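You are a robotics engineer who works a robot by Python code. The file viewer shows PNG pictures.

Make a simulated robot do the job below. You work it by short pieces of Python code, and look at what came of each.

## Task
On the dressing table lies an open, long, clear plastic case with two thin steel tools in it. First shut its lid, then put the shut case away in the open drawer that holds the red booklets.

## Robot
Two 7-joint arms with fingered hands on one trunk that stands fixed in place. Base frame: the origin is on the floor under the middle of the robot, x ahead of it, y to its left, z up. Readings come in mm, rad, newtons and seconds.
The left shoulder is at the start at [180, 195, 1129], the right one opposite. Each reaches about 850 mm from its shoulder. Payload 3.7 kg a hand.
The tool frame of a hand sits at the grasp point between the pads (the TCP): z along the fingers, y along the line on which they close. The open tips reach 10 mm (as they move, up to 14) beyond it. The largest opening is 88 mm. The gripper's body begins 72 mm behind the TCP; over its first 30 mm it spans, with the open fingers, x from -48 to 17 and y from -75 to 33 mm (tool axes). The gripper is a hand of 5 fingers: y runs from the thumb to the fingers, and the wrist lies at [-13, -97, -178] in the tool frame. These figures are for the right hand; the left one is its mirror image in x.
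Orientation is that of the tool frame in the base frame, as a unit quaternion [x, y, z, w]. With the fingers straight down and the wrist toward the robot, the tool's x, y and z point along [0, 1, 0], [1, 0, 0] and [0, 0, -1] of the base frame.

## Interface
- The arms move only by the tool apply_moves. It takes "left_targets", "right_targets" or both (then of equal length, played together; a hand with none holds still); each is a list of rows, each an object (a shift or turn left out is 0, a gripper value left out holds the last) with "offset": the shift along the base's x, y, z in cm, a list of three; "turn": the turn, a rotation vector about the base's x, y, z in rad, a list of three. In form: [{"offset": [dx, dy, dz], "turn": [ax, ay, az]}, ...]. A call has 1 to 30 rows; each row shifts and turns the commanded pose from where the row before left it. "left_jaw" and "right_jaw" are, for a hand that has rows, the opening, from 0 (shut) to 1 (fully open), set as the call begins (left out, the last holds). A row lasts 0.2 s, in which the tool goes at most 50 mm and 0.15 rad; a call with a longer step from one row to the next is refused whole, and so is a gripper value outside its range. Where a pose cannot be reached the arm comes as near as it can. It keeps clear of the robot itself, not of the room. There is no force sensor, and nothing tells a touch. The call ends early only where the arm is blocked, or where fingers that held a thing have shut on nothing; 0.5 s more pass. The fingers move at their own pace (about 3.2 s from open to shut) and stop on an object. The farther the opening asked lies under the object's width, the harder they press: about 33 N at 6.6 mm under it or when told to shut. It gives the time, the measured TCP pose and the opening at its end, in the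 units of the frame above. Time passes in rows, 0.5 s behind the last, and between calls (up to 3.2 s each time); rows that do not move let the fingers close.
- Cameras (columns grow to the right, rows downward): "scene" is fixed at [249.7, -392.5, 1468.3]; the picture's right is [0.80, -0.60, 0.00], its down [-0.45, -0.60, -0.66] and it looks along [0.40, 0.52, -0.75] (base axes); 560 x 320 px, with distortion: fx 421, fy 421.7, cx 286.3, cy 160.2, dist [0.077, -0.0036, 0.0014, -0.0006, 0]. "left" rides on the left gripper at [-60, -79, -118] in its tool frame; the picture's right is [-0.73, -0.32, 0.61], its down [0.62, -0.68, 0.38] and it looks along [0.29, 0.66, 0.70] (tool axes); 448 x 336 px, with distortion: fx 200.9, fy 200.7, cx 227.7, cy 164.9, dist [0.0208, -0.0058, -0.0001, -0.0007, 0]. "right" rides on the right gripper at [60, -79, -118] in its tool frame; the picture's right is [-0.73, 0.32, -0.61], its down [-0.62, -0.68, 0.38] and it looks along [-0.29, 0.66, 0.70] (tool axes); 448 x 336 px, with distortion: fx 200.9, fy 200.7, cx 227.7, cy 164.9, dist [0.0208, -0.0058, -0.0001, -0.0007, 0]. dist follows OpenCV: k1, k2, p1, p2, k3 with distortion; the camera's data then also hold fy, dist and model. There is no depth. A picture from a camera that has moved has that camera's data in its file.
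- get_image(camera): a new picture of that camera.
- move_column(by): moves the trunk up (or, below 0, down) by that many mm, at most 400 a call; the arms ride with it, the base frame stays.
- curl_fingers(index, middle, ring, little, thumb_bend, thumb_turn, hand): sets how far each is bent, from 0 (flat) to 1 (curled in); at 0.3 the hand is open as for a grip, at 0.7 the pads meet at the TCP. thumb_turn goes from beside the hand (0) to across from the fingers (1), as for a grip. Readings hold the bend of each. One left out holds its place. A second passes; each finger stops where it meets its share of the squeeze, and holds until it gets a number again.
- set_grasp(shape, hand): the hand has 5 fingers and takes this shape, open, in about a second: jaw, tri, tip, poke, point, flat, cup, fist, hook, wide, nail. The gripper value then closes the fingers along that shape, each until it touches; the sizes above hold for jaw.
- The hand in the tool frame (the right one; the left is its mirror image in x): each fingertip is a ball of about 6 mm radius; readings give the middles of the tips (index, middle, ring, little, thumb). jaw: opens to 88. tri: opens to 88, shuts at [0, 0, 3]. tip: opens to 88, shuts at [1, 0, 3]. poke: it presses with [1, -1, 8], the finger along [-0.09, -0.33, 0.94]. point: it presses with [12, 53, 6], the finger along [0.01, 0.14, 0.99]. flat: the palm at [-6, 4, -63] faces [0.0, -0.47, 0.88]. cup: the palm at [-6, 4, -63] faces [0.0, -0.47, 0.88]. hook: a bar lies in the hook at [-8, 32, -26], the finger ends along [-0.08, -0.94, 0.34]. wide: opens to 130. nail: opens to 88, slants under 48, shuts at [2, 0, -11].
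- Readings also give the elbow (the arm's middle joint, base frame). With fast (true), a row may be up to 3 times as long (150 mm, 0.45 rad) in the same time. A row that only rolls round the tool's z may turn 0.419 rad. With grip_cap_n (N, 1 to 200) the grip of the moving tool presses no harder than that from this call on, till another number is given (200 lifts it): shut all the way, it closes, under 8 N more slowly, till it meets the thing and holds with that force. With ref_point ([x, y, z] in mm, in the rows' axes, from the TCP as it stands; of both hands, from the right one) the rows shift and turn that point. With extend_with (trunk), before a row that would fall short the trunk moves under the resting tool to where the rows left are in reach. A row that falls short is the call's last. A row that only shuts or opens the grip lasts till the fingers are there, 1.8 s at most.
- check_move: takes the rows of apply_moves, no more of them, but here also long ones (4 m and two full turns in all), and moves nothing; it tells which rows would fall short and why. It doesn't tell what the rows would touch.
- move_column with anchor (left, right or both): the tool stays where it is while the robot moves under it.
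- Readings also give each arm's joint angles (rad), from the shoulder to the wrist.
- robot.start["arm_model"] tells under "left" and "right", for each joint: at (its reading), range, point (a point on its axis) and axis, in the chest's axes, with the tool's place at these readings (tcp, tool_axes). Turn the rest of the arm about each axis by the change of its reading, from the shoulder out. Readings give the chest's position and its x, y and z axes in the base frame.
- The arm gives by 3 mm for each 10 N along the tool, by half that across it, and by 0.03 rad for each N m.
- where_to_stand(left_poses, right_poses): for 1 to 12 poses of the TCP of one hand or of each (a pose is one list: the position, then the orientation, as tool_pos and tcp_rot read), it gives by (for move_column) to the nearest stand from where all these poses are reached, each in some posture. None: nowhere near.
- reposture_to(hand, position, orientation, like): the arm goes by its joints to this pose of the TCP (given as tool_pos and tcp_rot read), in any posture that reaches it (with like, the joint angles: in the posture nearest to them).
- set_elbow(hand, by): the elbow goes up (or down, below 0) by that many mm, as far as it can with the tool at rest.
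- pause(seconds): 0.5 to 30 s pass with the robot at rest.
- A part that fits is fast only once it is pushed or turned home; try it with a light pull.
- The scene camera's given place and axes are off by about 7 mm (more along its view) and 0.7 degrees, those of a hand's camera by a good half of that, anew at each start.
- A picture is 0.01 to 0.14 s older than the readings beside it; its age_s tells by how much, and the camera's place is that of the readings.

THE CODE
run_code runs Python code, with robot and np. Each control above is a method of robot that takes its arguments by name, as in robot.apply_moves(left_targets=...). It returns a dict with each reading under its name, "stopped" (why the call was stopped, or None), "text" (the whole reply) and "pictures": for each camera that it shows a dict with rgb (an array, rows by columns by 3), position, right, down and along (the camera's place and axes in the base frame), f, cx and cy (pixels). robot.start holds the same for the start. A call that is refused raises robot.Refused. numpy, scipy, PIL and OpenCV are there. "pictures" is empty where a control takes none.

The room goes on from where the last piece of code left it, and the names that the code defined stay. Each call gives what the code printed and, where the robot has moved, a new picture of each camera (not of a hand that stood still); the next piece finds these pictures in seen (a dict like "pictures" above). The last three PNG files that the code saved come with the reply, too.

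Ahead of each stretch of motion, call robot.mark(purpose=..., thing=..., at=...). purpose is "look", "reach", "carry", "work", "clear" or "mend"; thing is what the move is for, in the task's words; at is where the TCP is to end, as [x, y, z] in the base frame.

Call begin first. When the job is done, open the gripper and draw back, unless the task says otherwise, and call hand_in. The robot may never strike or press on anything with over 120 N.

Request:
begin()

```text
The code runs in /workdir/runs/start0.
t: 0.0
left_tool_pos: [557.6, 199.2, 952.4]
left_tcp_rot: [0.707, 0.707, 0.0, 0.0]
left_finger_gap: 87.9
left_shape: jaw
left_bend: [0.3, 0.3, 0.3, 0.3, 0.3, 0.97]
left_fingertips: [[-4.5, 48.7, 1.7], [9.3, 50.7, 3.3], [23.3, 50.0, -1.1], [35.4, 47.0, -16.2], [-0.2, -49.6, 1.9]]
left_joint angles: [0.965, 0.621, -0.264, 2.426, 0.613, -2.007, 0.691]
left_elbow: [339.3, 383.6, 904.5]
right_tool_pos: [504.7, -319.2, 1003.2]
right_tcp_rot: [0.707, 0.708, 0.0, 0.0]
right_finger_gap: 87.7
right_shape: jaw
right_bend: [0.3, 0.3, 0.3, 0.3, 0.3, 0.97]
right_fingertips: [[5.1, 49.0, 2.4], [-8.8, 50.5, 2.9], [-23.0, 50.2, -0.1], [-35.7, 48.5, -15.8], [0.0, -50.7, 1.2]]
right_joint angles: [0.813, 1.979, -0.344, 2.463, -1.838, 0.864, -2.162]
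right_elbow: [164.4, -505.5, 1251.3]
trunk travel left (down, up): [-153.0, 263.0]
chest position: [162.4, -0.0, 1137.9]
chest axes: [[0.8973, -0.0002, -0.4414], [0.0002, 1.0, 0.0], [0.4414, -0.0001, 0.8973]]
at 0 s; pictures: scene, right, left
```

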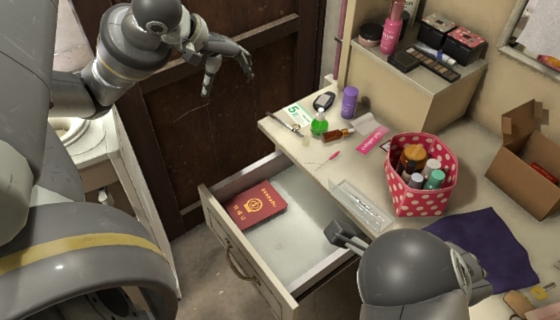

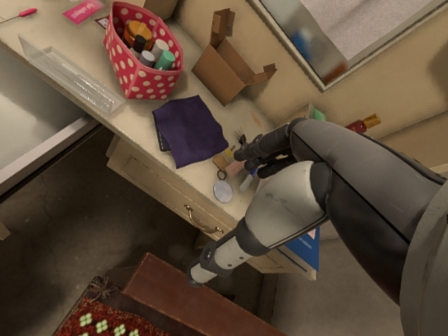

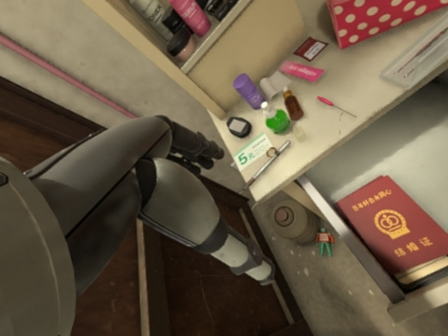

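```python
import numpy as np, cv2
from PIL import Image
s=robot.start
print(s.keys())
for k,v in s['pictures'].items():
    print(k,{a:b for a,b in v.items() if a!='rgb'})
print(s['arm_model'])
def save(pic,name,box=None,sc=3):
    im=Image.fromarray(np.array(pic['rgb']).astype(np.uint8))
    if box: im=im.crop(box)
    im=im.resize((int(im.width*sc),int(im.height*sc)),Image.BICUBIC)
    im.save(name)
P0=s['pictures']
save(P0['scene'],'a.png',(300,150,420,260),9)
save(P0['right'],'b.png',(0,10,150,140),7)
save(P0['scene'],'c.png',None,3)
```

```text
dict_keys(['stopped', 'text', 't', 'left_tool_pos', 'left_tcp_rot', 'left_finger_gap', 'left_shape', 'left_bend', 'left_fingertips', 'left_joint angles', 'left_elbow', 'right_tool_pos', 'right_tcp_rot', 'right_finger_gap', 'right_shape', 'right_bend', 'right_fingertips', 'right_joint angles', 'right_elbow', 'trunk travel left (down, up)', 'chest position', 'chest axes', 'pictures', 'arm_model'])
scene {'position': array([ 249.7, -392.5, 1468.3]), 'right': array([ 0.7978, -0.6029,  0.    ]), 'down': array([-0.4548, -0.6019, -0.6564]), 'along': array([ 0.3958,  0.5237, -0.7544]), 'f': 421.0, 'cx': 286.3, 'cy': 160.2, 'fy': 421.7, 'dist': array([ 0.077 , -0.0036,  0.0014, -0.0006,  0.    ]), 'model': 'radial', 'age_s': 0.066}
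right {'position': array([ 426.5, -259. , 1119.8]), 'right': array([ 0.3213, -0.7263,  0.6077]), 'down': array([-0.6827, -0.6224, -0.3828]), 'along': array([ 0.6562, -0.2919, -0.6958]), 'f': 200.9, 'cx': 227.7, 'cy': 164.9, 'fy': 200.7, 'dist': array([ 0.0208, -0.0058, -0.0001, -0.0007,  0.    ]), 'model': 'radial', 'age_s': 0.047}
left {'position': array([ 478.4,  137.9, 1068.6]), 'right': array([-0.3229, -0.7257, -0.6075]), 'down': array([-0.6817,  0.6236, -0.3826]), 'along': array([ 0.6565,  0.2906, -0.6961]), 'f': 200.9, 'cx': 227.7, 'cy': 164.9, 'fy': 200.7, 'dist': array([ 0.0208, -0.0058, -0.0001, -0.0007,  0.    ]), 'model': 'radial', 'age_s': 0.052}
{'left': {'at': [0.96499, 0.62221, -0.2632, 2.42548, 0.61331, -2.00626, 0.69185], 'range': [[-1.15192, 2.96706], [-0.40143, 2.56563], [-2.56563, 2.56563], [0.03491, 2.51327], [-2.86234, 2.86234], [-2.00713, 2.00713], [-3.00197, 3.00197]], 'point': [[20.0, 125.0, 0.0], [20.0, 195.0, 0.0], [86.7, 253.2, -46.2], [262.5, 382.6, -132.8], [284.9, 332.4, -45.9], [272.2, 211.6, 124.0], [321.2, 211.6, 99.2]], 'axis': [[0.0, -1.0, 0.0], [0.5695, 0.0, 0.822], [-0.668, -0.5828, 0.4628], [0.3144, -0.7846, -0.5343], [0.0612, 0.5784, -0.8134], [-0.2881, -0.77, -0.5692], [-0.8922, 0.0, 0.4515]], 'slides': [False, False, False, False, False, False, False], 'tcp': [437.5, 199.0, 7.1], 'tool_axes': [[0.0001, 1.0, 0.0001], [0.8976, -0.0001, 0.4408], [0.4408, 0.0, -0.8976]]}, 'right': {'at': [0.81332, 1.97851, -0.34296, 2.46266, -1.83801, 0.86324, -2.16194], 'range': [[-1.15192, 2.96706], [-0.40143, 2.56563], [-2.56563, 2.56563], [0.03491, 2.51327], [-2.86234, 2.86234], [-2.00713, 2.00713], [-3.00197, 3.00197]], 'point': [[20.0, -125.0, 0.0], [20.0, -195.0, 0.0], [-8.8, -286.7, 27.2], [-49.7, -504.5, 104.8], [41.0, -462.9, 129.3], [202.2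, -331.2, 146.9], [251.2, -331.2, 122.1]], 'axis': [[0.0, -1.0, 0.0], [-0.6871, 0.0, -0.7266], [-0.2881, -0.918, 0.2724], [-0.3971, 0.3734, 0.8384], [0.7714, 0.6308, 0.0844], [-0.3748, 0.5575, -0.7408], [0.8922, -0.0002, -0.4516]], 'slides': [False, False, False, False, False, False, False], 'tcp': [367.5, -318.6, 30.0], 'tool_axes': [[0.0003, 1.0, 0.0001], [0.8976, -0.0003, 0.4408], [0.4408, 0.0, -0.8976]]}}
at 0 s; pictures: a.png, b.png, c.png
```

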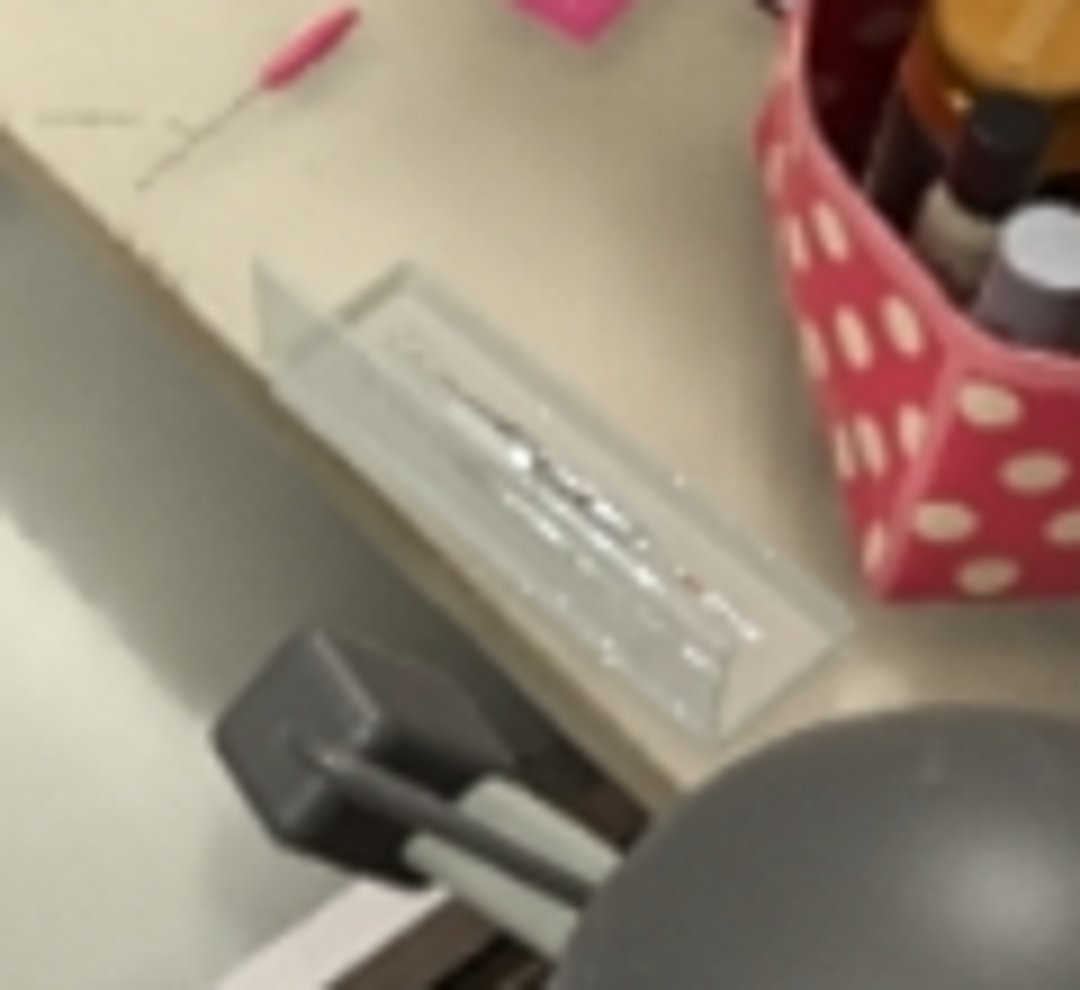

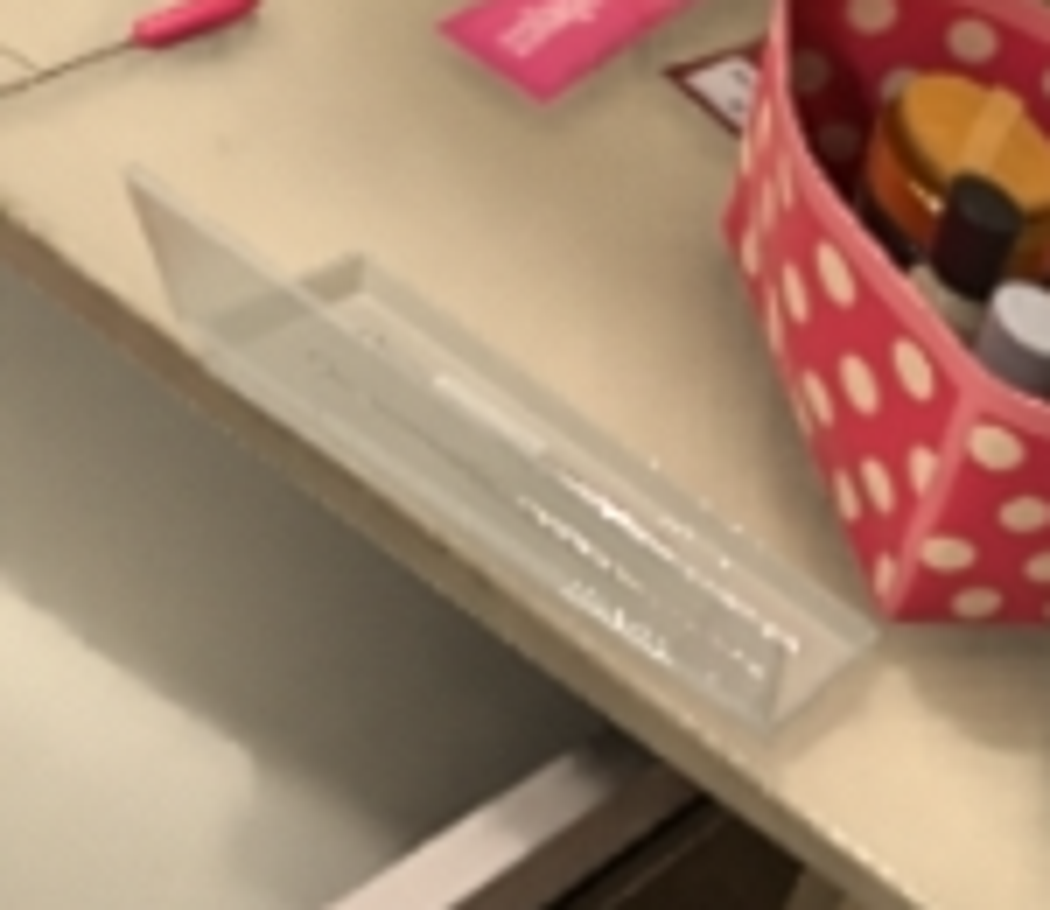

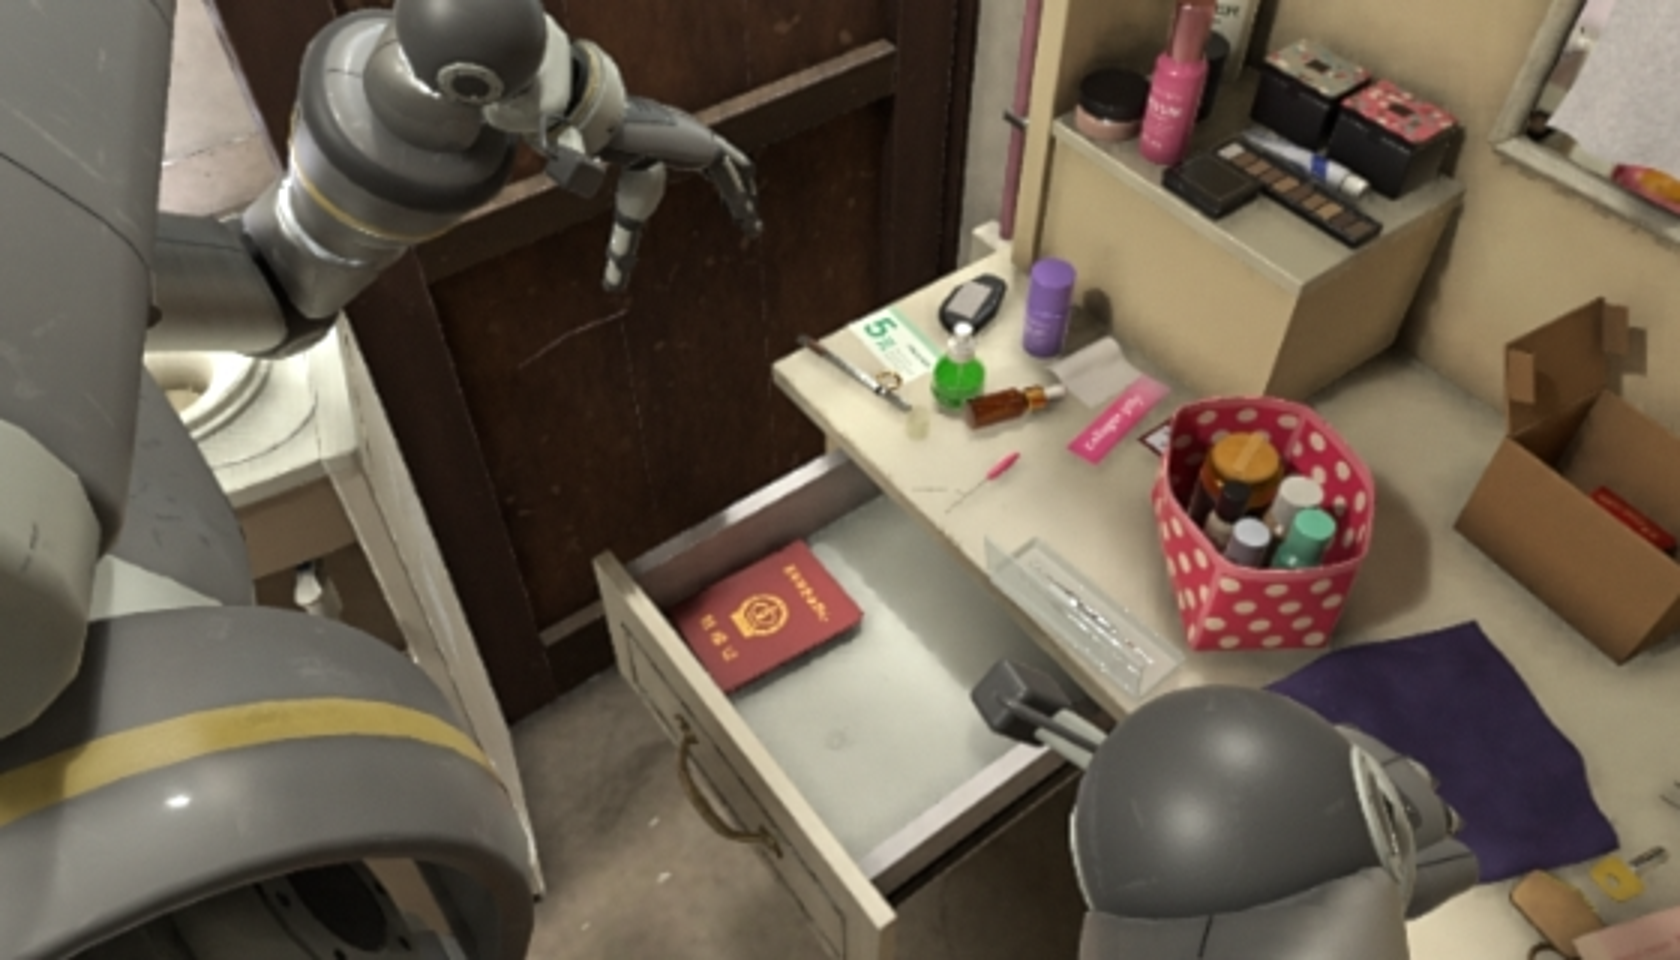

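```python
save(P0['left'],'a.png',(348,0,448,110),9)
save(P0['left'],'b.png',None,3.5)
save(P0['right'],'c.png',None,3.5)
```

```text
at 0 s; pictures: a.png, b.png, c.png
```

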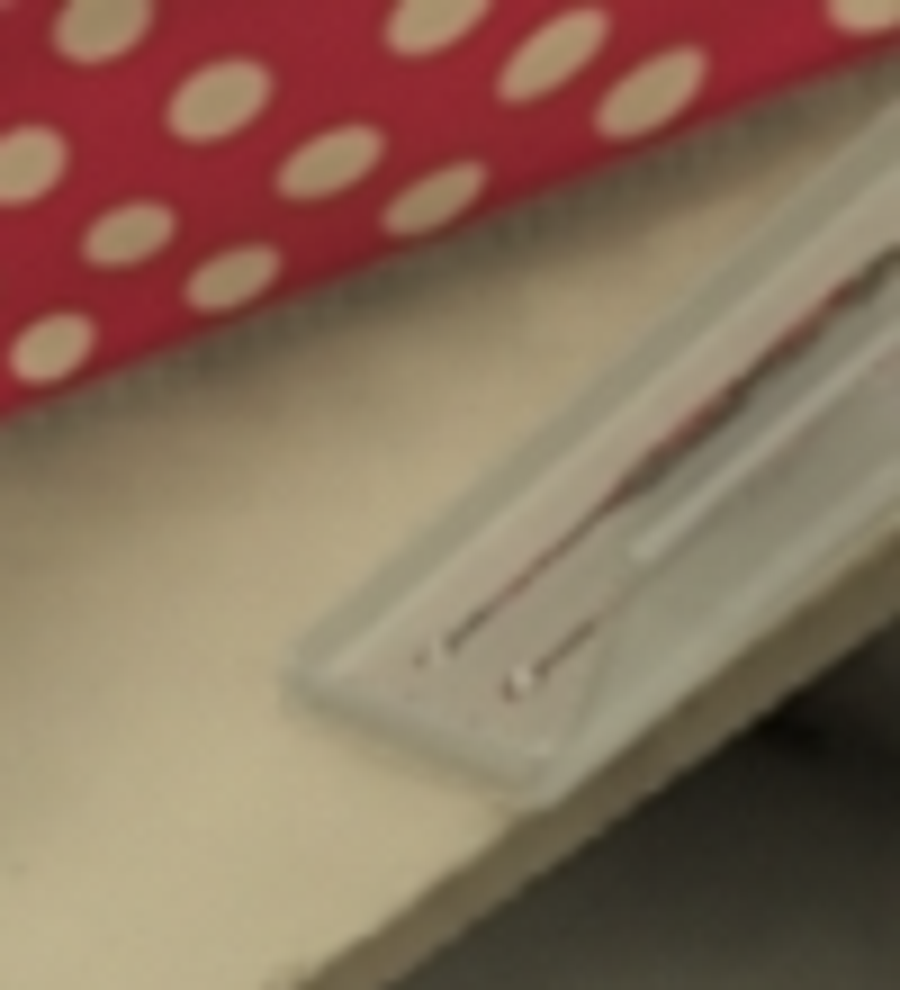

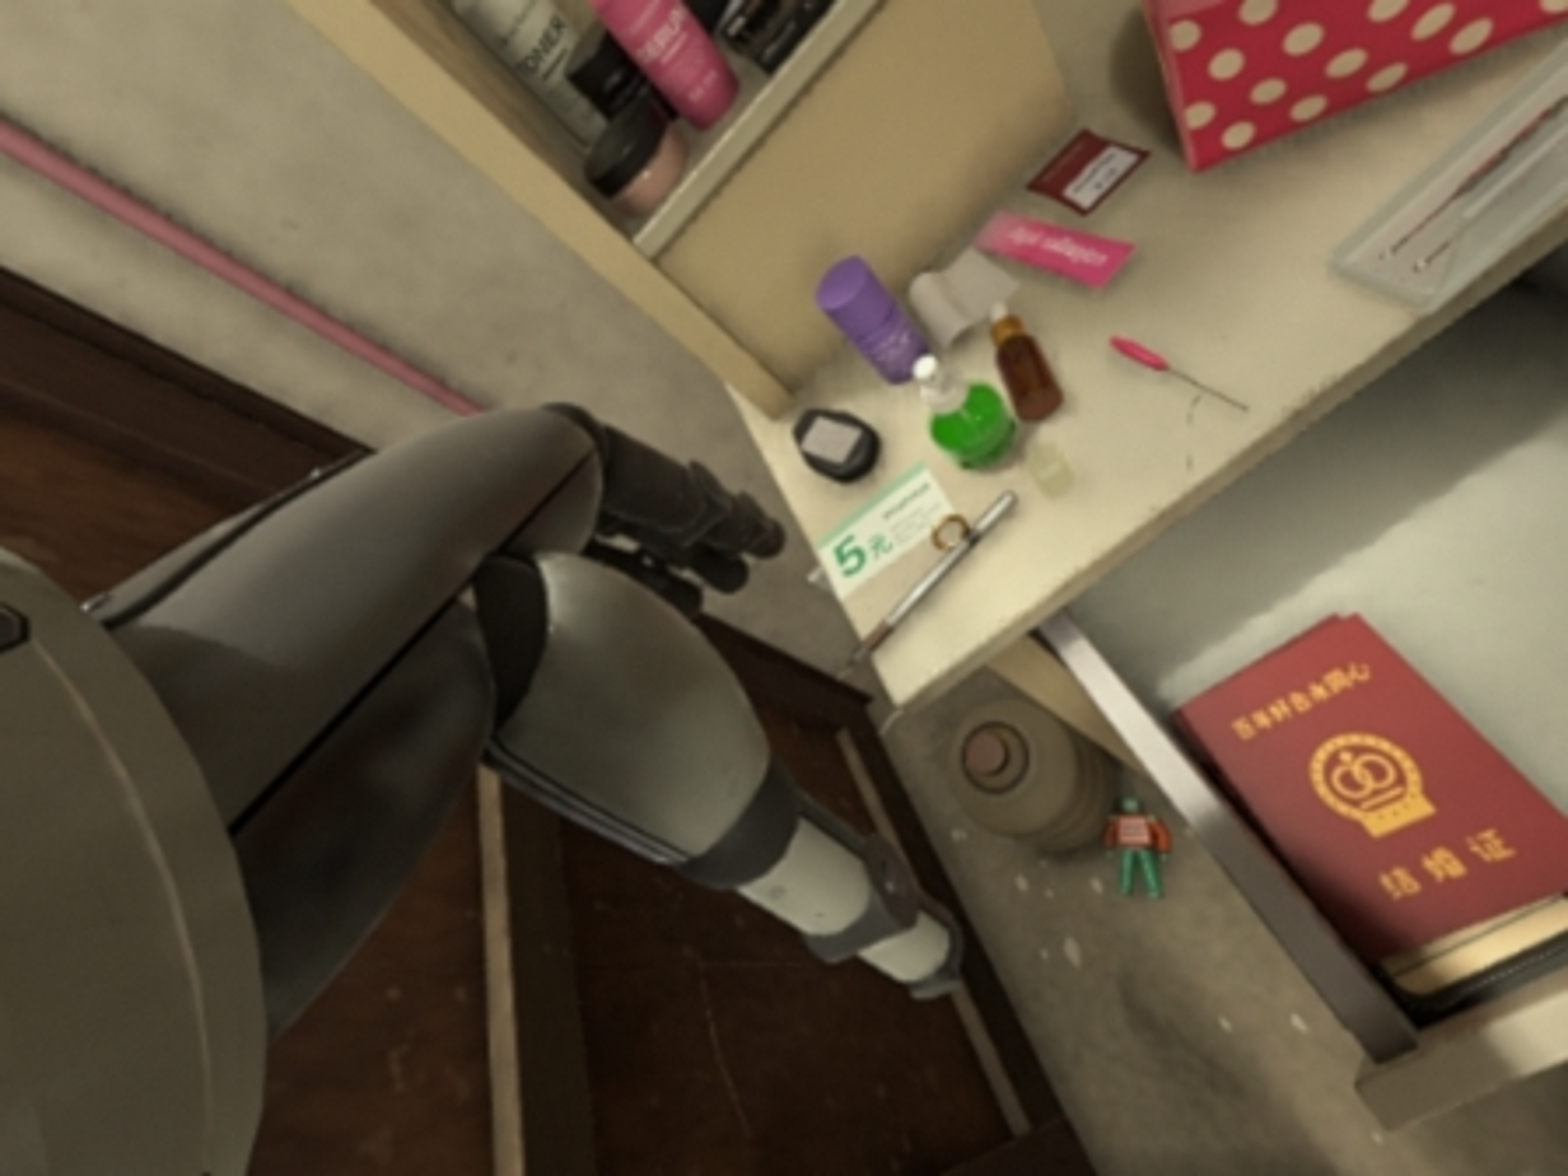

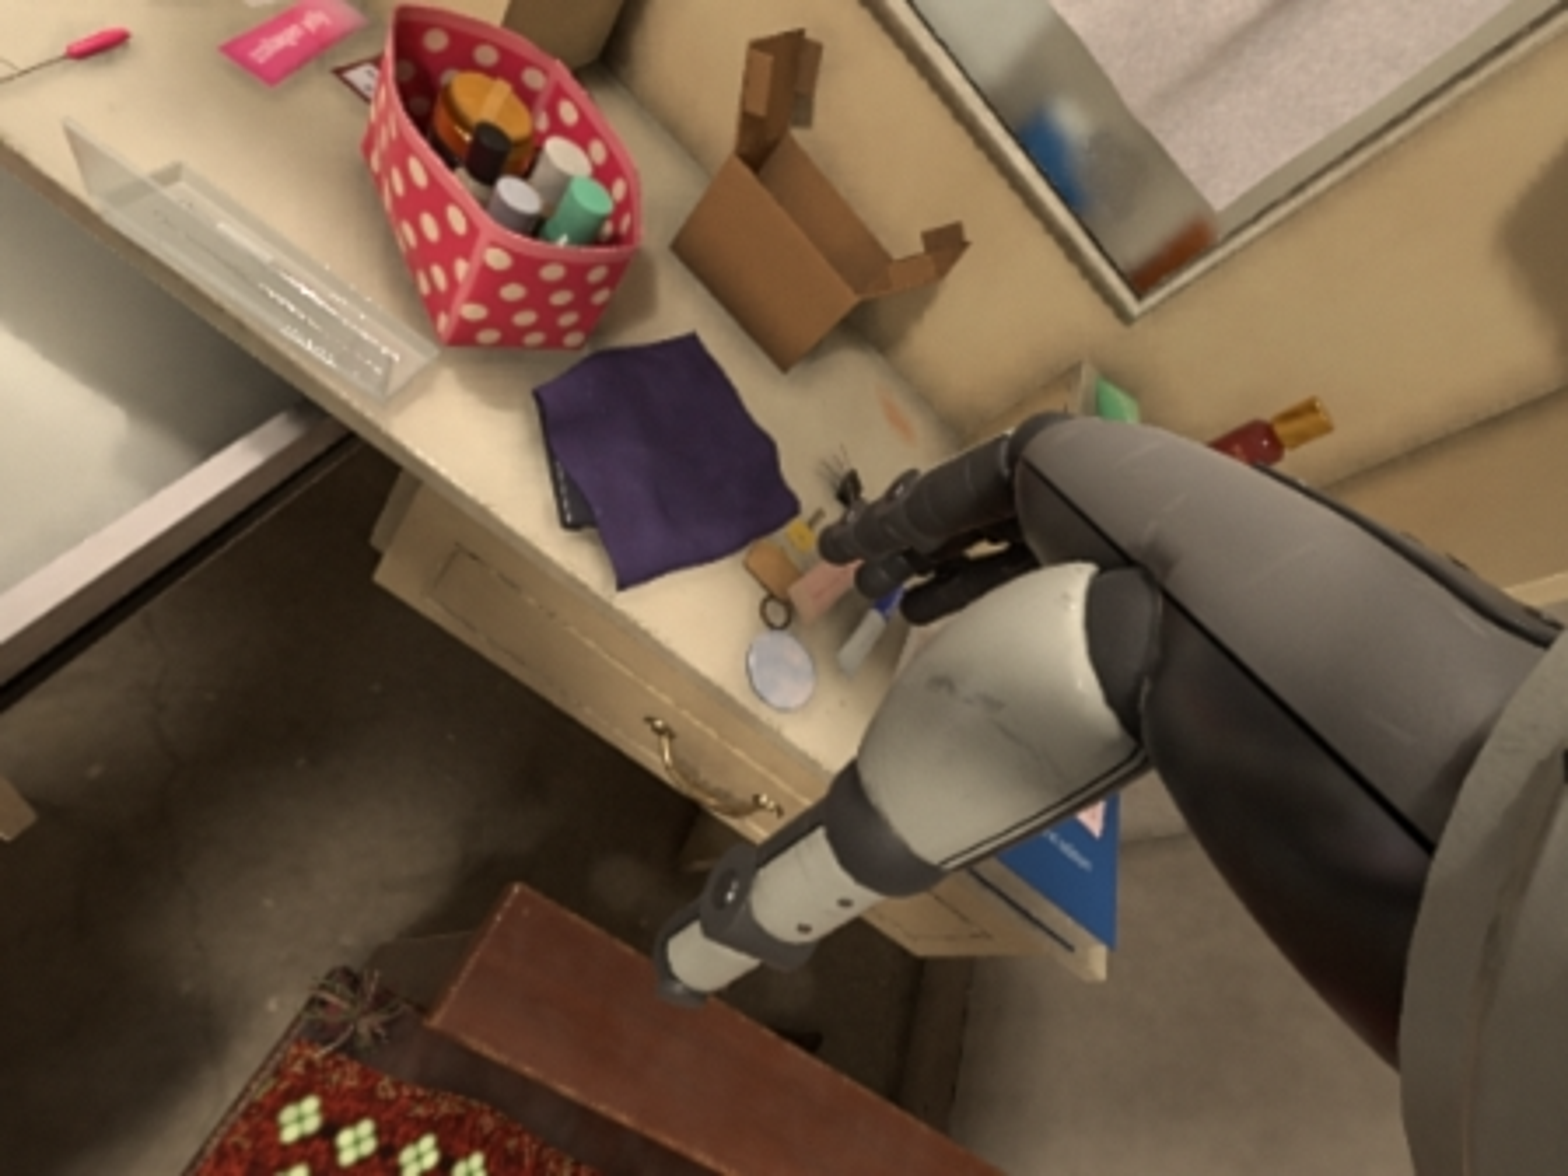

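```python
from scipy.spatial.transform import Rotation as Rot
from scipy.optimize import least_squares
def KD(p): return np.array([[p['f'],0,p['cx']],[0,p['fy'],p['cy']],[0,0,1.]]),np.array(p['dist'],float)
def RC(p):
    M=np.array([p['right'],p['down'],p['along']],float).T
    u,_,vt=np.linalg.svd(M); return u@vt
def ray(p,uv):
    K,D=KD(p); q=cv2.undistortPoints(np.array([[uv]],float),K,D)[0,0]
    d=RC(p)@np.array([q[0],q[1],1]); return np.array(p['position'],float),d/np.linalg.norm(d)
def proj(p,X):
    K,D=KD(p); X=np.atleast_2d(np.array(X,float)); c=(X-p['position'])@RC(p)
    return cv2.projectPoints(c.reshape(-1,1,3),np.zeros(3),np.zeros(3),K,D)[0][:,0]
def tri(obs):
    A=np.zeros((3,3));b=np.zeros(3);rs=[]
    for p,uv in obs:
        o,d=ray(p,uv);M=np.eye(3)-np.outer(d,d);A+=M;b+=M@o;rs.append((o,M))
    X=np.linalg.solve(A,b);return X,[round(float(np.linalg.norm(M@(X-o))),1) for o,M in rs]
def onz(p,uv,z):
    o,d=ray(p,uv);return o+d*(z-o[2])/d[2]
S,R_,L_=P0['scene'],P0['right'],P0['left']
s9=lambda x,y:(S,(300+x/9-.5,150+y/9-.5)); s3=lambda x,y:(S,(x/3-.5,y/3-.5))
r7=lambda x,y:(R_,(x/7-.5,10+y/7-.5)); r3=lambda x,y:(R_,(x/3.5-.5,y/3.5-.5))
l9=lambda x,y:(L_,(348+x/9-.5,y/9-.5)); l3=lambda x,y:(L_,(x/3.5-.5,y/3.5-.5))
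pts={'A':[s9(357,13),r3(129,36),l3(1111,341)],
'B':[s9(262,85),r7(135,40),l3(1167,367)],
'C':[s9(585,45),r7(543,103),l3(1135,245)],
'D':[s3(1069,448),r7(440,27),l3(1100,288)],
'E farleft':[s9(408,260),r7(358,255),l9(285,668)],
'F lidleft':[s9(257,255),r7(130,170),l9(630,520)],
'G lidright':[s9(730,650),r7(782,640)],
'H farright':[s9(855,625),r7(882,632)],
'I nearright':[s9(715,745),r7(768,735)],
'nearleft':[s9(272,385),r7(190,345),l9(540,805)],
'J tablecorner':[s3(775,365),l3(897,705)],
'K bag':[s9(880,600),r7(890,620)],
'L book':[s3(862,615),l3(1357,615)],
'L2 book':[s3(802,540),l3(1175,708)],
'needle tip':[s9(138,188),l3(1248,409)],
'cloth':[s3(1475,622),r3(695,334)],
'box':[s3(1620,662),r3(786,372)],
'box2':[s3(1456,526),r3(671,245)],
'sachet':[s3(1139,438),r7(665,70),l3(1085,215)],
'drawerfront':[s3(594,560),l3(1358,1085)],
}
np.set_printoptions(precision=1,suppress=True)
for k,o in pts.items(): print(k,*tri(o))
```

```text
A [739.9  50.4 766.3] [8.8, 3.1, 5.7]
B [704.1  45.6 767.6] [8.7, 3.4, 5.3]
C [777.4   7.6 768.5] [9.6, 3.3, 6.5]
D [773.7  33.  767.3] [9.0, 4.0, 5.2]
E farleft [689.7 -21.1 775.4] [7.9, 3.7, 4.3]
F lidleft [635.9 -26.  823.2] [8.9, 2.1, 6.9]
G lidright [ 595.9 -183.1  890.5] [3.8, 3.8]
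H farright [ 644.1 -178.6  849.6] [4.0, 4.0]
I nearright [ 602.2 -182.7  853.2] [4.0, 4.0]
nearleft [646.4 -23.5 766.5] [9.3, 5.0, 4.7]
J tablecorner [651.1 247.3 756. ] [6.3, 6.3]
K bag [ 665.4 -170.7  828.8] [3.7, 3.7]
L book [596.   55.4 666.7] [6.0, 6.0]
L2 book [604.6 145.7 663.4] [7.4, 7.4]
needle tip [660.6  39.7 761.8] [7.3, 7.3]
cloth [ 854.4 -247.3  786.7] [5.0, 5.0]
box [ 904.2 -317.1  782.3] [5.3, 5.3]
box2 [ 904.  -193.9  793.9] [4.5, 4.5]
sachet [822.    7.3 769. ] [9.0, 2.9, 6.2]
drawerfront [448.8 182.6 716.3] [10.9, 10.9]
at 0 s; pictures: none, as the robot has not moved
```

```python
def tips(st,h):
    R=Rot.from_quat(st[h+'_tcp_rot']).as_matrix()
    return np.array(st[h+'_fingertips'])@R.T+np.array(st[h+'_tool_pos'])
def overlay(p,name,box,sc,ptsets=(),lines=()):
    im=Image.fromarray(np.array(p['rgb']).astype(np.uint8))
    if box is None: box=(0,0,im.width,im.height)
    im=im.crop(box); im=np.array(im.resize((int(im.width*sc),int(im.height*sc)),Image.BICUBIC)).copy()
    f=lambda uv:(int(round((uv[0]+.5-box[0])*sc)),int(round((uv[1]+.5-box[1])*sc)))
    for X,r,col in ptsets:
        for x in np.atleast_2d(X):
            uv=proj(p,x)[0]; d=np.dot(x-p['position'],p['along'])
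            cv2.circle(im,f(uv),max(2,int(r*p['f']/d*sc)),col,1)
    for a,b,col in lines:
        uv=proj(p,np.linspace(a,b,12))
        for i in range(11): cv2.line(im,f(uv[i]),f(uv[i+1]),col,1)
    Image.fromarray(im).save(name)
overlay(S,'a.png',(180,40,280,110),10,[(tips(s,'left'),6,(0,255,0))])
overlay(R_,'b.png',(170,130,290,300),6,[(tips(s,'right'),6,(0,255,0))])
overlay(L_,'c.png',(170,130,290,300),6,[(tips(s,'left'),6,(0,255,0))])
```

```text
at 0 s; pictures: a.png, b.png, c.png
```

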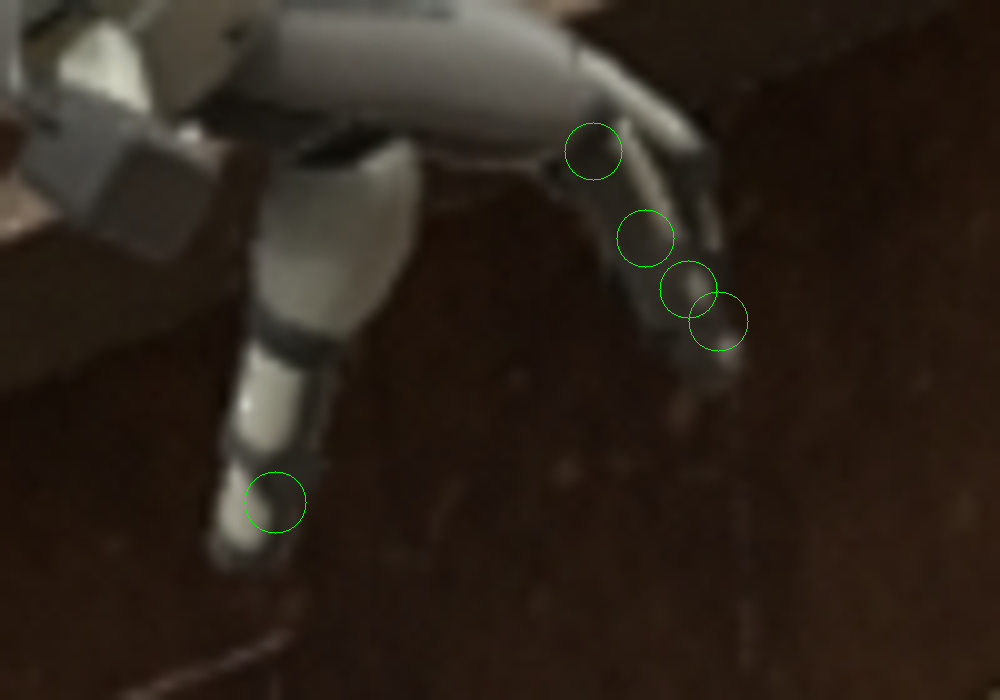

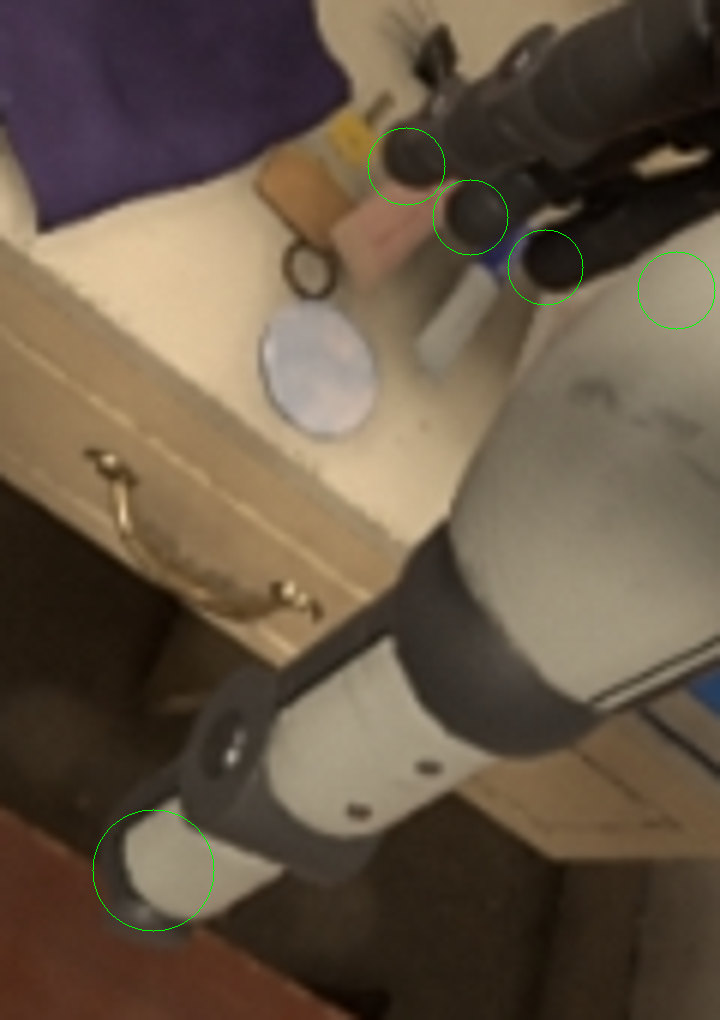

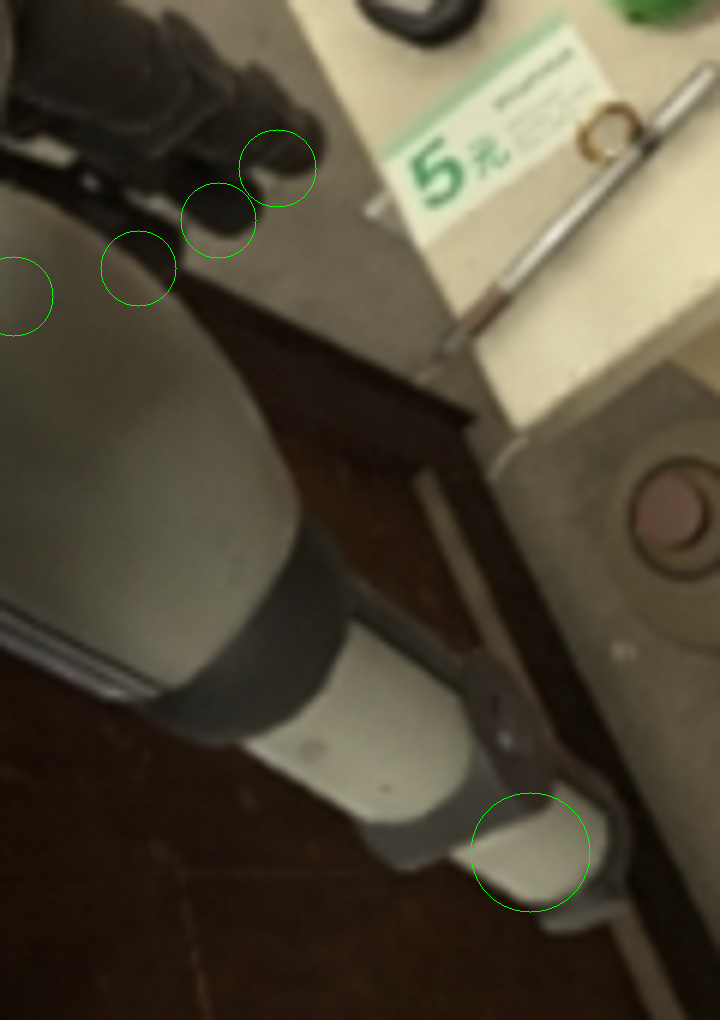

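```python
def corr(p,c):
    R=RC(p); q=dict(p); R2=R@Rot.from_rotvec(c[3:]).as_matrix()
    q['position']=np.array(p['position'])+R@c[:3]; q['right'],q['down'],q['along']=R2.T
    return q
for n,p in (('scene',S),('right',R_),('left',L_)): p['cam']=n
nomR=np.array([[5,49,2],[-9,50.3,3],[-23,50,0],[-36,48,-16],[0,-50,1.3]]);nomL=nomR*[-1,1,1]
def T(st,h,x): return np.array(x)@Rot.from_quat(st[h+'_tcp_rot']).as_matrix().T+np.array(st[h+'_tool_pos'])
tl=T(s,'left',nomL);tr=T(s,'right',nomR)
h6=lambda x,y:(170+x/6-.5,130+y/6-.5)
known=[(S,(180+25.0-.5,40+54.0-.5),tl[4],1.),(S,(180+70.8-.5,40+36.2-.5),tl[0],1.2),
(R_,h6(413,155),tr[0],1),(R_,h6(477,210),tr[1],1),(R_,h6(552,262),tr[2],1),(R_,h6(160,875),tr[4],2),
(L_,h6(295,143),tl[0],1),(L_,h6(228,203),tl[1],1),(L_,h6(568,860),tl[4],2)]
flat={'C':1,'D':1,'J tablecorner':0,'K bag':0,'needle tip':1,'box':0,'box2':0,'sachet':1,'cloth':2,'A':3,'B':3}
use={k:v for k,v in pts.items() if k not in('drawerfront','nearleft')}
idx={'scene':0,'right':1,'left':2}
def bundle(use,known,flat,zt0=765):
    names=list(use)
    x0=np.concatenate([np.zeros(18),[zt0]]+[tri(use[k])[0] for k in names])
    def res(x):
        C=x[:18].reshape(3,6);r=[]
        r+=list(C[0]/[5,5,8,.008,.008,.008])
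        for i in(1,2): r+=list(C[i]/[2.5,2.5,4,.005,.005,.005])
        cache={}
        def cp(p):
            if id(p) not in cache: cache[id(p)]=corr(p,C[idx[p['cam']]])
            return cache[id(p)]
        for j,k in enumerate(names):
            X=x[19+3*j:22+3*j]
            for p,uv in use[k]: r+=list((proj(cp(p),X)[0]-uv)/.5)
            if k in flat: r.append((X[2]-flat[k]-x[18])/1.)
        for p,uv,X,sg in known: r+=list((proj(cp(p),X)[0]-uv)/sg)
        return np.array(r)
    o=least_squares(res,x0,x_scale='jac',loss='soft_l1',f_scale=2)
    cov=np.linalg.inv(o.jac.T@o.jac);sd=np.sqrt(np.diag(cov))
    C=o.x[:18].reshape(3,6)
    print('cost',o.cost,'zt',o.x[18],sd[18]);print(C*[1,1,1,57.3,57.3,57.3])
    out={}
    for j,k in enumerate(names):
        out[k]=o.x[19+3*j:22+3*j];print(k,out[k],sd[19+3*j:22+3*j],[np.round(proj(corr(p,C[idx[p['cam']]]),out[k])[0]-uv,1).tolist() for p,uv in use[k]])
    return C,o.x[18],out
C,zt,X=bundle(use,known,flat)
```

```text
cost 20.498263494248956 zt 758.9890206085447 2.84045788610913
[[ 0.3 -2.6 -0.8  0.5  0.3 -0.1]
 [-0.1  0.8  3.1 -0.1 -0.2  0.1]
 [-1.8  2.5  5.  -0.2 -0.1  0.5]]
A [748.5  55.7 760.7] [2.5 1.4 2.9] [[0.1, 0.0], [-0.2, -0.4], [0.2, -0.3]]
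B [712.2  51.  761.7] [2.3 1.3 2.8] [[0.1, 0.1], [-0.1, -0.0], [-0.0, -0.2]]
C [788.   12.8 760.7] [2.8 1.3 2.9] [[0.4, -0.1], [-0.1, 0.1], [0.1, 0.4]]
D [783.5  38.6 760.3] [2.8 1.4 2.9] [[-0.2, -0.1], [-0.1, 0.5], [-0.3, -0.2]]
E farleft [696.9 -16.4 769.5] [2.2 1.2 2.7] [[-0.5, 0.3], [-0.2, 0.4], [-0.4, -0.6]]
F lidleft [643.  -21.4 817.9] [1.8 1.2 2.3] [[0.6, -0.3], [0.5, -0.8], [0.7, 1.1]]
G lidright [ 656.  -152.9  809.5] [ 9.6  4.7 13.5] [[-0.2, -0.3], [0.1, 0.3]]
H farright [ 697.1 -155.9  784.6] [ 8.4  3.5 11. ] [[-0.1, -0.1], [0.1, 0.1]]
I nearright [ 661.1 -154.   767.5] [11.4  5.5 17.6] [[0.1, 0.2], [-0.0, -0.2]]
J tablecorner [656.3 252.1 758.8] [2.2 2.2 3. ] [[-0.2, -0.1], [0.1, -0.2]]
K bag [ 723.1 -146.2  759. ] [2.7 1.2 3. ] [[0.1, -0.0], [-0.1, 0.0]]
L book [601.4  61.7 666.9] [2.  1.5 4. ] [[-0.4, 0.2], [-0.1, -0.3]]
L2 book [610.3 151.4 665.5] [2.2 1.9 4.7] [[0.4, -0.2], [0.1, 0.3]]
needle tip [667.5  45.6 759.9] [2.1 1.3 2.9] [[0.1, -0.3], [0.1, 0.1]]
cloth [ 889.7 -243.   760.9] [4.  1.7 3. ] [[-0.1, 0.1], [0.2, -0.1]]
box [ 938.5 -316.7  759.1] [4.5 2.  3. ] [[0.1, 0.1], [-0.2, -0.2]]
box2 [ 953.8 -183.8  759. ] [4.4 1.6 3. ] [[-0.0, -0.1], [0.0, 0.1]]
sachet [833.7  12.4 760.8] [3.1 1.4 3. ] [[0.2, 0.2], [0.1, 0.1], [-0.1, 0.3]]
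at 0 s; pictures: none, as the robot has not moved
```

```python
def cc(p): return corr(p,C[idx[p['cam']]])
def oz(o,z): return onz(cc(o[0]),o[1],z)
for k,z in (('E farleft',772),('H farright',772),('I nearright',760),('I nearright',772),('nearleft',760),('nearleft',772),('F lidleft',812),('G lidright',812)):
    print(k,z,[oz(o,z) for o in pts[k]])
print('edge',[oz(o,759) for o in (s9(0,125),s9(680,790),r7(0,205),r7(920,905),l9(300,985),l9(895,545),r3(830,775))])
print('bag bottom',oz(l3(1197,172),759),oz(l3(1568,15),759),oz(s3(1327,645),759))
for k,o in {'bagtop near':[s9(955,345),r7(965,390)],'bagtop left':[s3(1177,407),r3(397,7)],'drawer inner FL top':[s3(627,568),l3(1378,1062)]}.items():
    print(k,tri([(cc(p),uv) for p,uv in o]))
for z in (715,725,735):
    print(z,'left wall',oz(s3(640,578),z),oz(s3(845,460),z),oz(l3(1067,612),z),oz(l3(1418,1035),z))
    print(z,'right wall',oz(s3(860,862),z),oz(s3(1020,745),z),oz(r3(0,600),z),oz(r3(290,410),z), 'outer',oz(r3(0,640),z),oz(s3(875,880),z))
    print(z,'front',oz(s3(608,550),z),oz(s3(893,915),z),oz(s3(594,560),z),oz(l3(1358,1085),z))
```

```text
E farleft 772 [array([696.6, -17.9, 772. ]), array([695.8, -17.7, 772. ]), array([693.8, -14.7, 772. ])]
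H farright 772 [array([ 705.1, -151.8,  772. ]), array([ 707.4, -151.7,  772. ])]
I nearright 760 [array([ 665.8, -151. ,  760. ]), array([ 665.8, -152.1,  760. ])]
I nearright 772 [array([ 658.8, -155.1,  772. ]), array([ 657.8, -155.7,  772. ])]
nearleft 760 [array([653.2, -20.2, 760. ]), array([654.6, -16.2, 760. ]), array([652.7, -18.7, 760. ])]
nearleft 772 [array([646.4, -26.5, 772. ]), array([647. , -24.4, 772. ]), array([646. , -12.4, 772. ])]
F lidleft 812 [array([645.1, -17.9, 812. ]), array([645.6, -17.6, 812. ]), array([648.5, -26.1, 812. ])]
G lidright 812 [array([ 654.2, -154.6,  812. ]), array([ 654.4, -153.4,  812. ])]
edge [array([652.9,  82.1, 759. ]), array([ 652.3, -154.1,  759. ]), array([654.6,  24.4, 759. ]), array([ 652.8, -207.4,  759. ]), array([653.2,  19. , 759. ]), array([652.5, -69.9, 759. ]), array([ 648. , -488.7,  759. ])]
bag bottom [800.3 -32.9 759. ] [ 723.  -140.8  759. ] [ 797.4 -196.2  759. ]
bagtop near (array([ 727.8, -140.3,  841.8]), [0.0, 0.0])
bagtop left (array([805.7, -31.6, 846.9]), [0.9, 0.9])
drawer inner FL top (array([464.5, 173.7, 718. ]), [1.7, 1.7])
715 left wall [469.8 161.  715. ] [663.2 164.8 715. ] [664.6 160.2 715. ] [464.8 159.  715. ]
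715 right wall [ 466.6 -114.6  715. ] [ 602.2 -113.9  715. ] [ 508.  -114.1  715. ] [ 655.1 -114.1  715. ] outer [ 495.9 -126.3  715. ] [ 467.  -129.5  715. ]
715 front [464.1 198.6 715. ] [ 462.4 -153.4  715. ] [451.  196.5 715. ] [459.6 184.7 715. ]
725 left wall [466.9 153.7 725. ] [657.8 157.5 725. ] [659.4 159.6 725. ] [465.3 158.5 725. ]
725 right wall [ 463.7 -118.3  725. ] [ 597.5 -117.6  725. ] [ 506.1 -117.7  725. ] [ 649.4 -117.7  725. ] outer [ 494.2 -129.6  725. ] [ 464.1 -133.   725. ]
725 front [461.3 190.8 725. ] [ 459.6 -156.6  725. ] [448.3 188.7 725. ] [460.2 183.5 725. ]
735 left wall [464.  146.4 735. ] [652.3 150.1 735. ] [654.1 159.1 735. ] [465.7 158.  735. ]
735 right wall [ 460.8 -121.9  735. ] [ 592.9 -121.2  735. ] [ 504.1 -121.4  735. ] [ 643.8 -121.3  735. ] outer [ 492.5 -132.9  735. ] [ 461.2 -136.4  735. ]
735 front [458.5 183.  735. ] [ 456.8 -159.7  735. ] [445.7 180.9 735. ] [460.8 182.3 735. ]
at 0 s; pictures: none, as the robot has not moved
```

```python
def case_lines(m):
    cx,cy,yaw,L,W,H,ang,z0=m
    R=Rot.from_euler('z',yaw).as_matrix();P=lambda x,y,z:np.array([cx,cy,z0])+R@[x,y,z]
    ls=[];g=(0,255,0);b=(0,0,255);r=(255,0,0)
    c=[(-W/2,-L/2),(W/2,-L/2),(W/2,L/2),(-W/2,L/2)]
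    for i in range(4):
        a,bb=c[i],c[(i+1)%4]
        ls+=[(P(*a,H),P(*bb,H),g),(P(*a,0),P(*bb,0),b),(P(*a,0),P(*a,H),b)]
    lx,lz=-W/2+W*np.cos(ang),H+W*np.sin(ang)
    ls+=[(P(-W/2,-L/2,H),P(lx,-L/2,lz),r),(P(-W/2,L/2,H),P(lx,L/2,lz),r),(P(lx,-L/2,lz),P(lx,L/2,lz),r)]
    return ls
m=[679.5,-85,np.radians(3.9),136,44,11,np.radians(100),759]
overlay(cc(S),'a.png',(315,165,405,245),12,lines=case_lines(m))
overlay(cc(R_),'b.png',(10,25,140,125),8,lines=case_lines(m))
overlay(cc(L_),'c.png',(368,0,448,100),10,lines=case_lines(m))
```

```text
at 0 s; pictures: a.png, b.png, c.png
```

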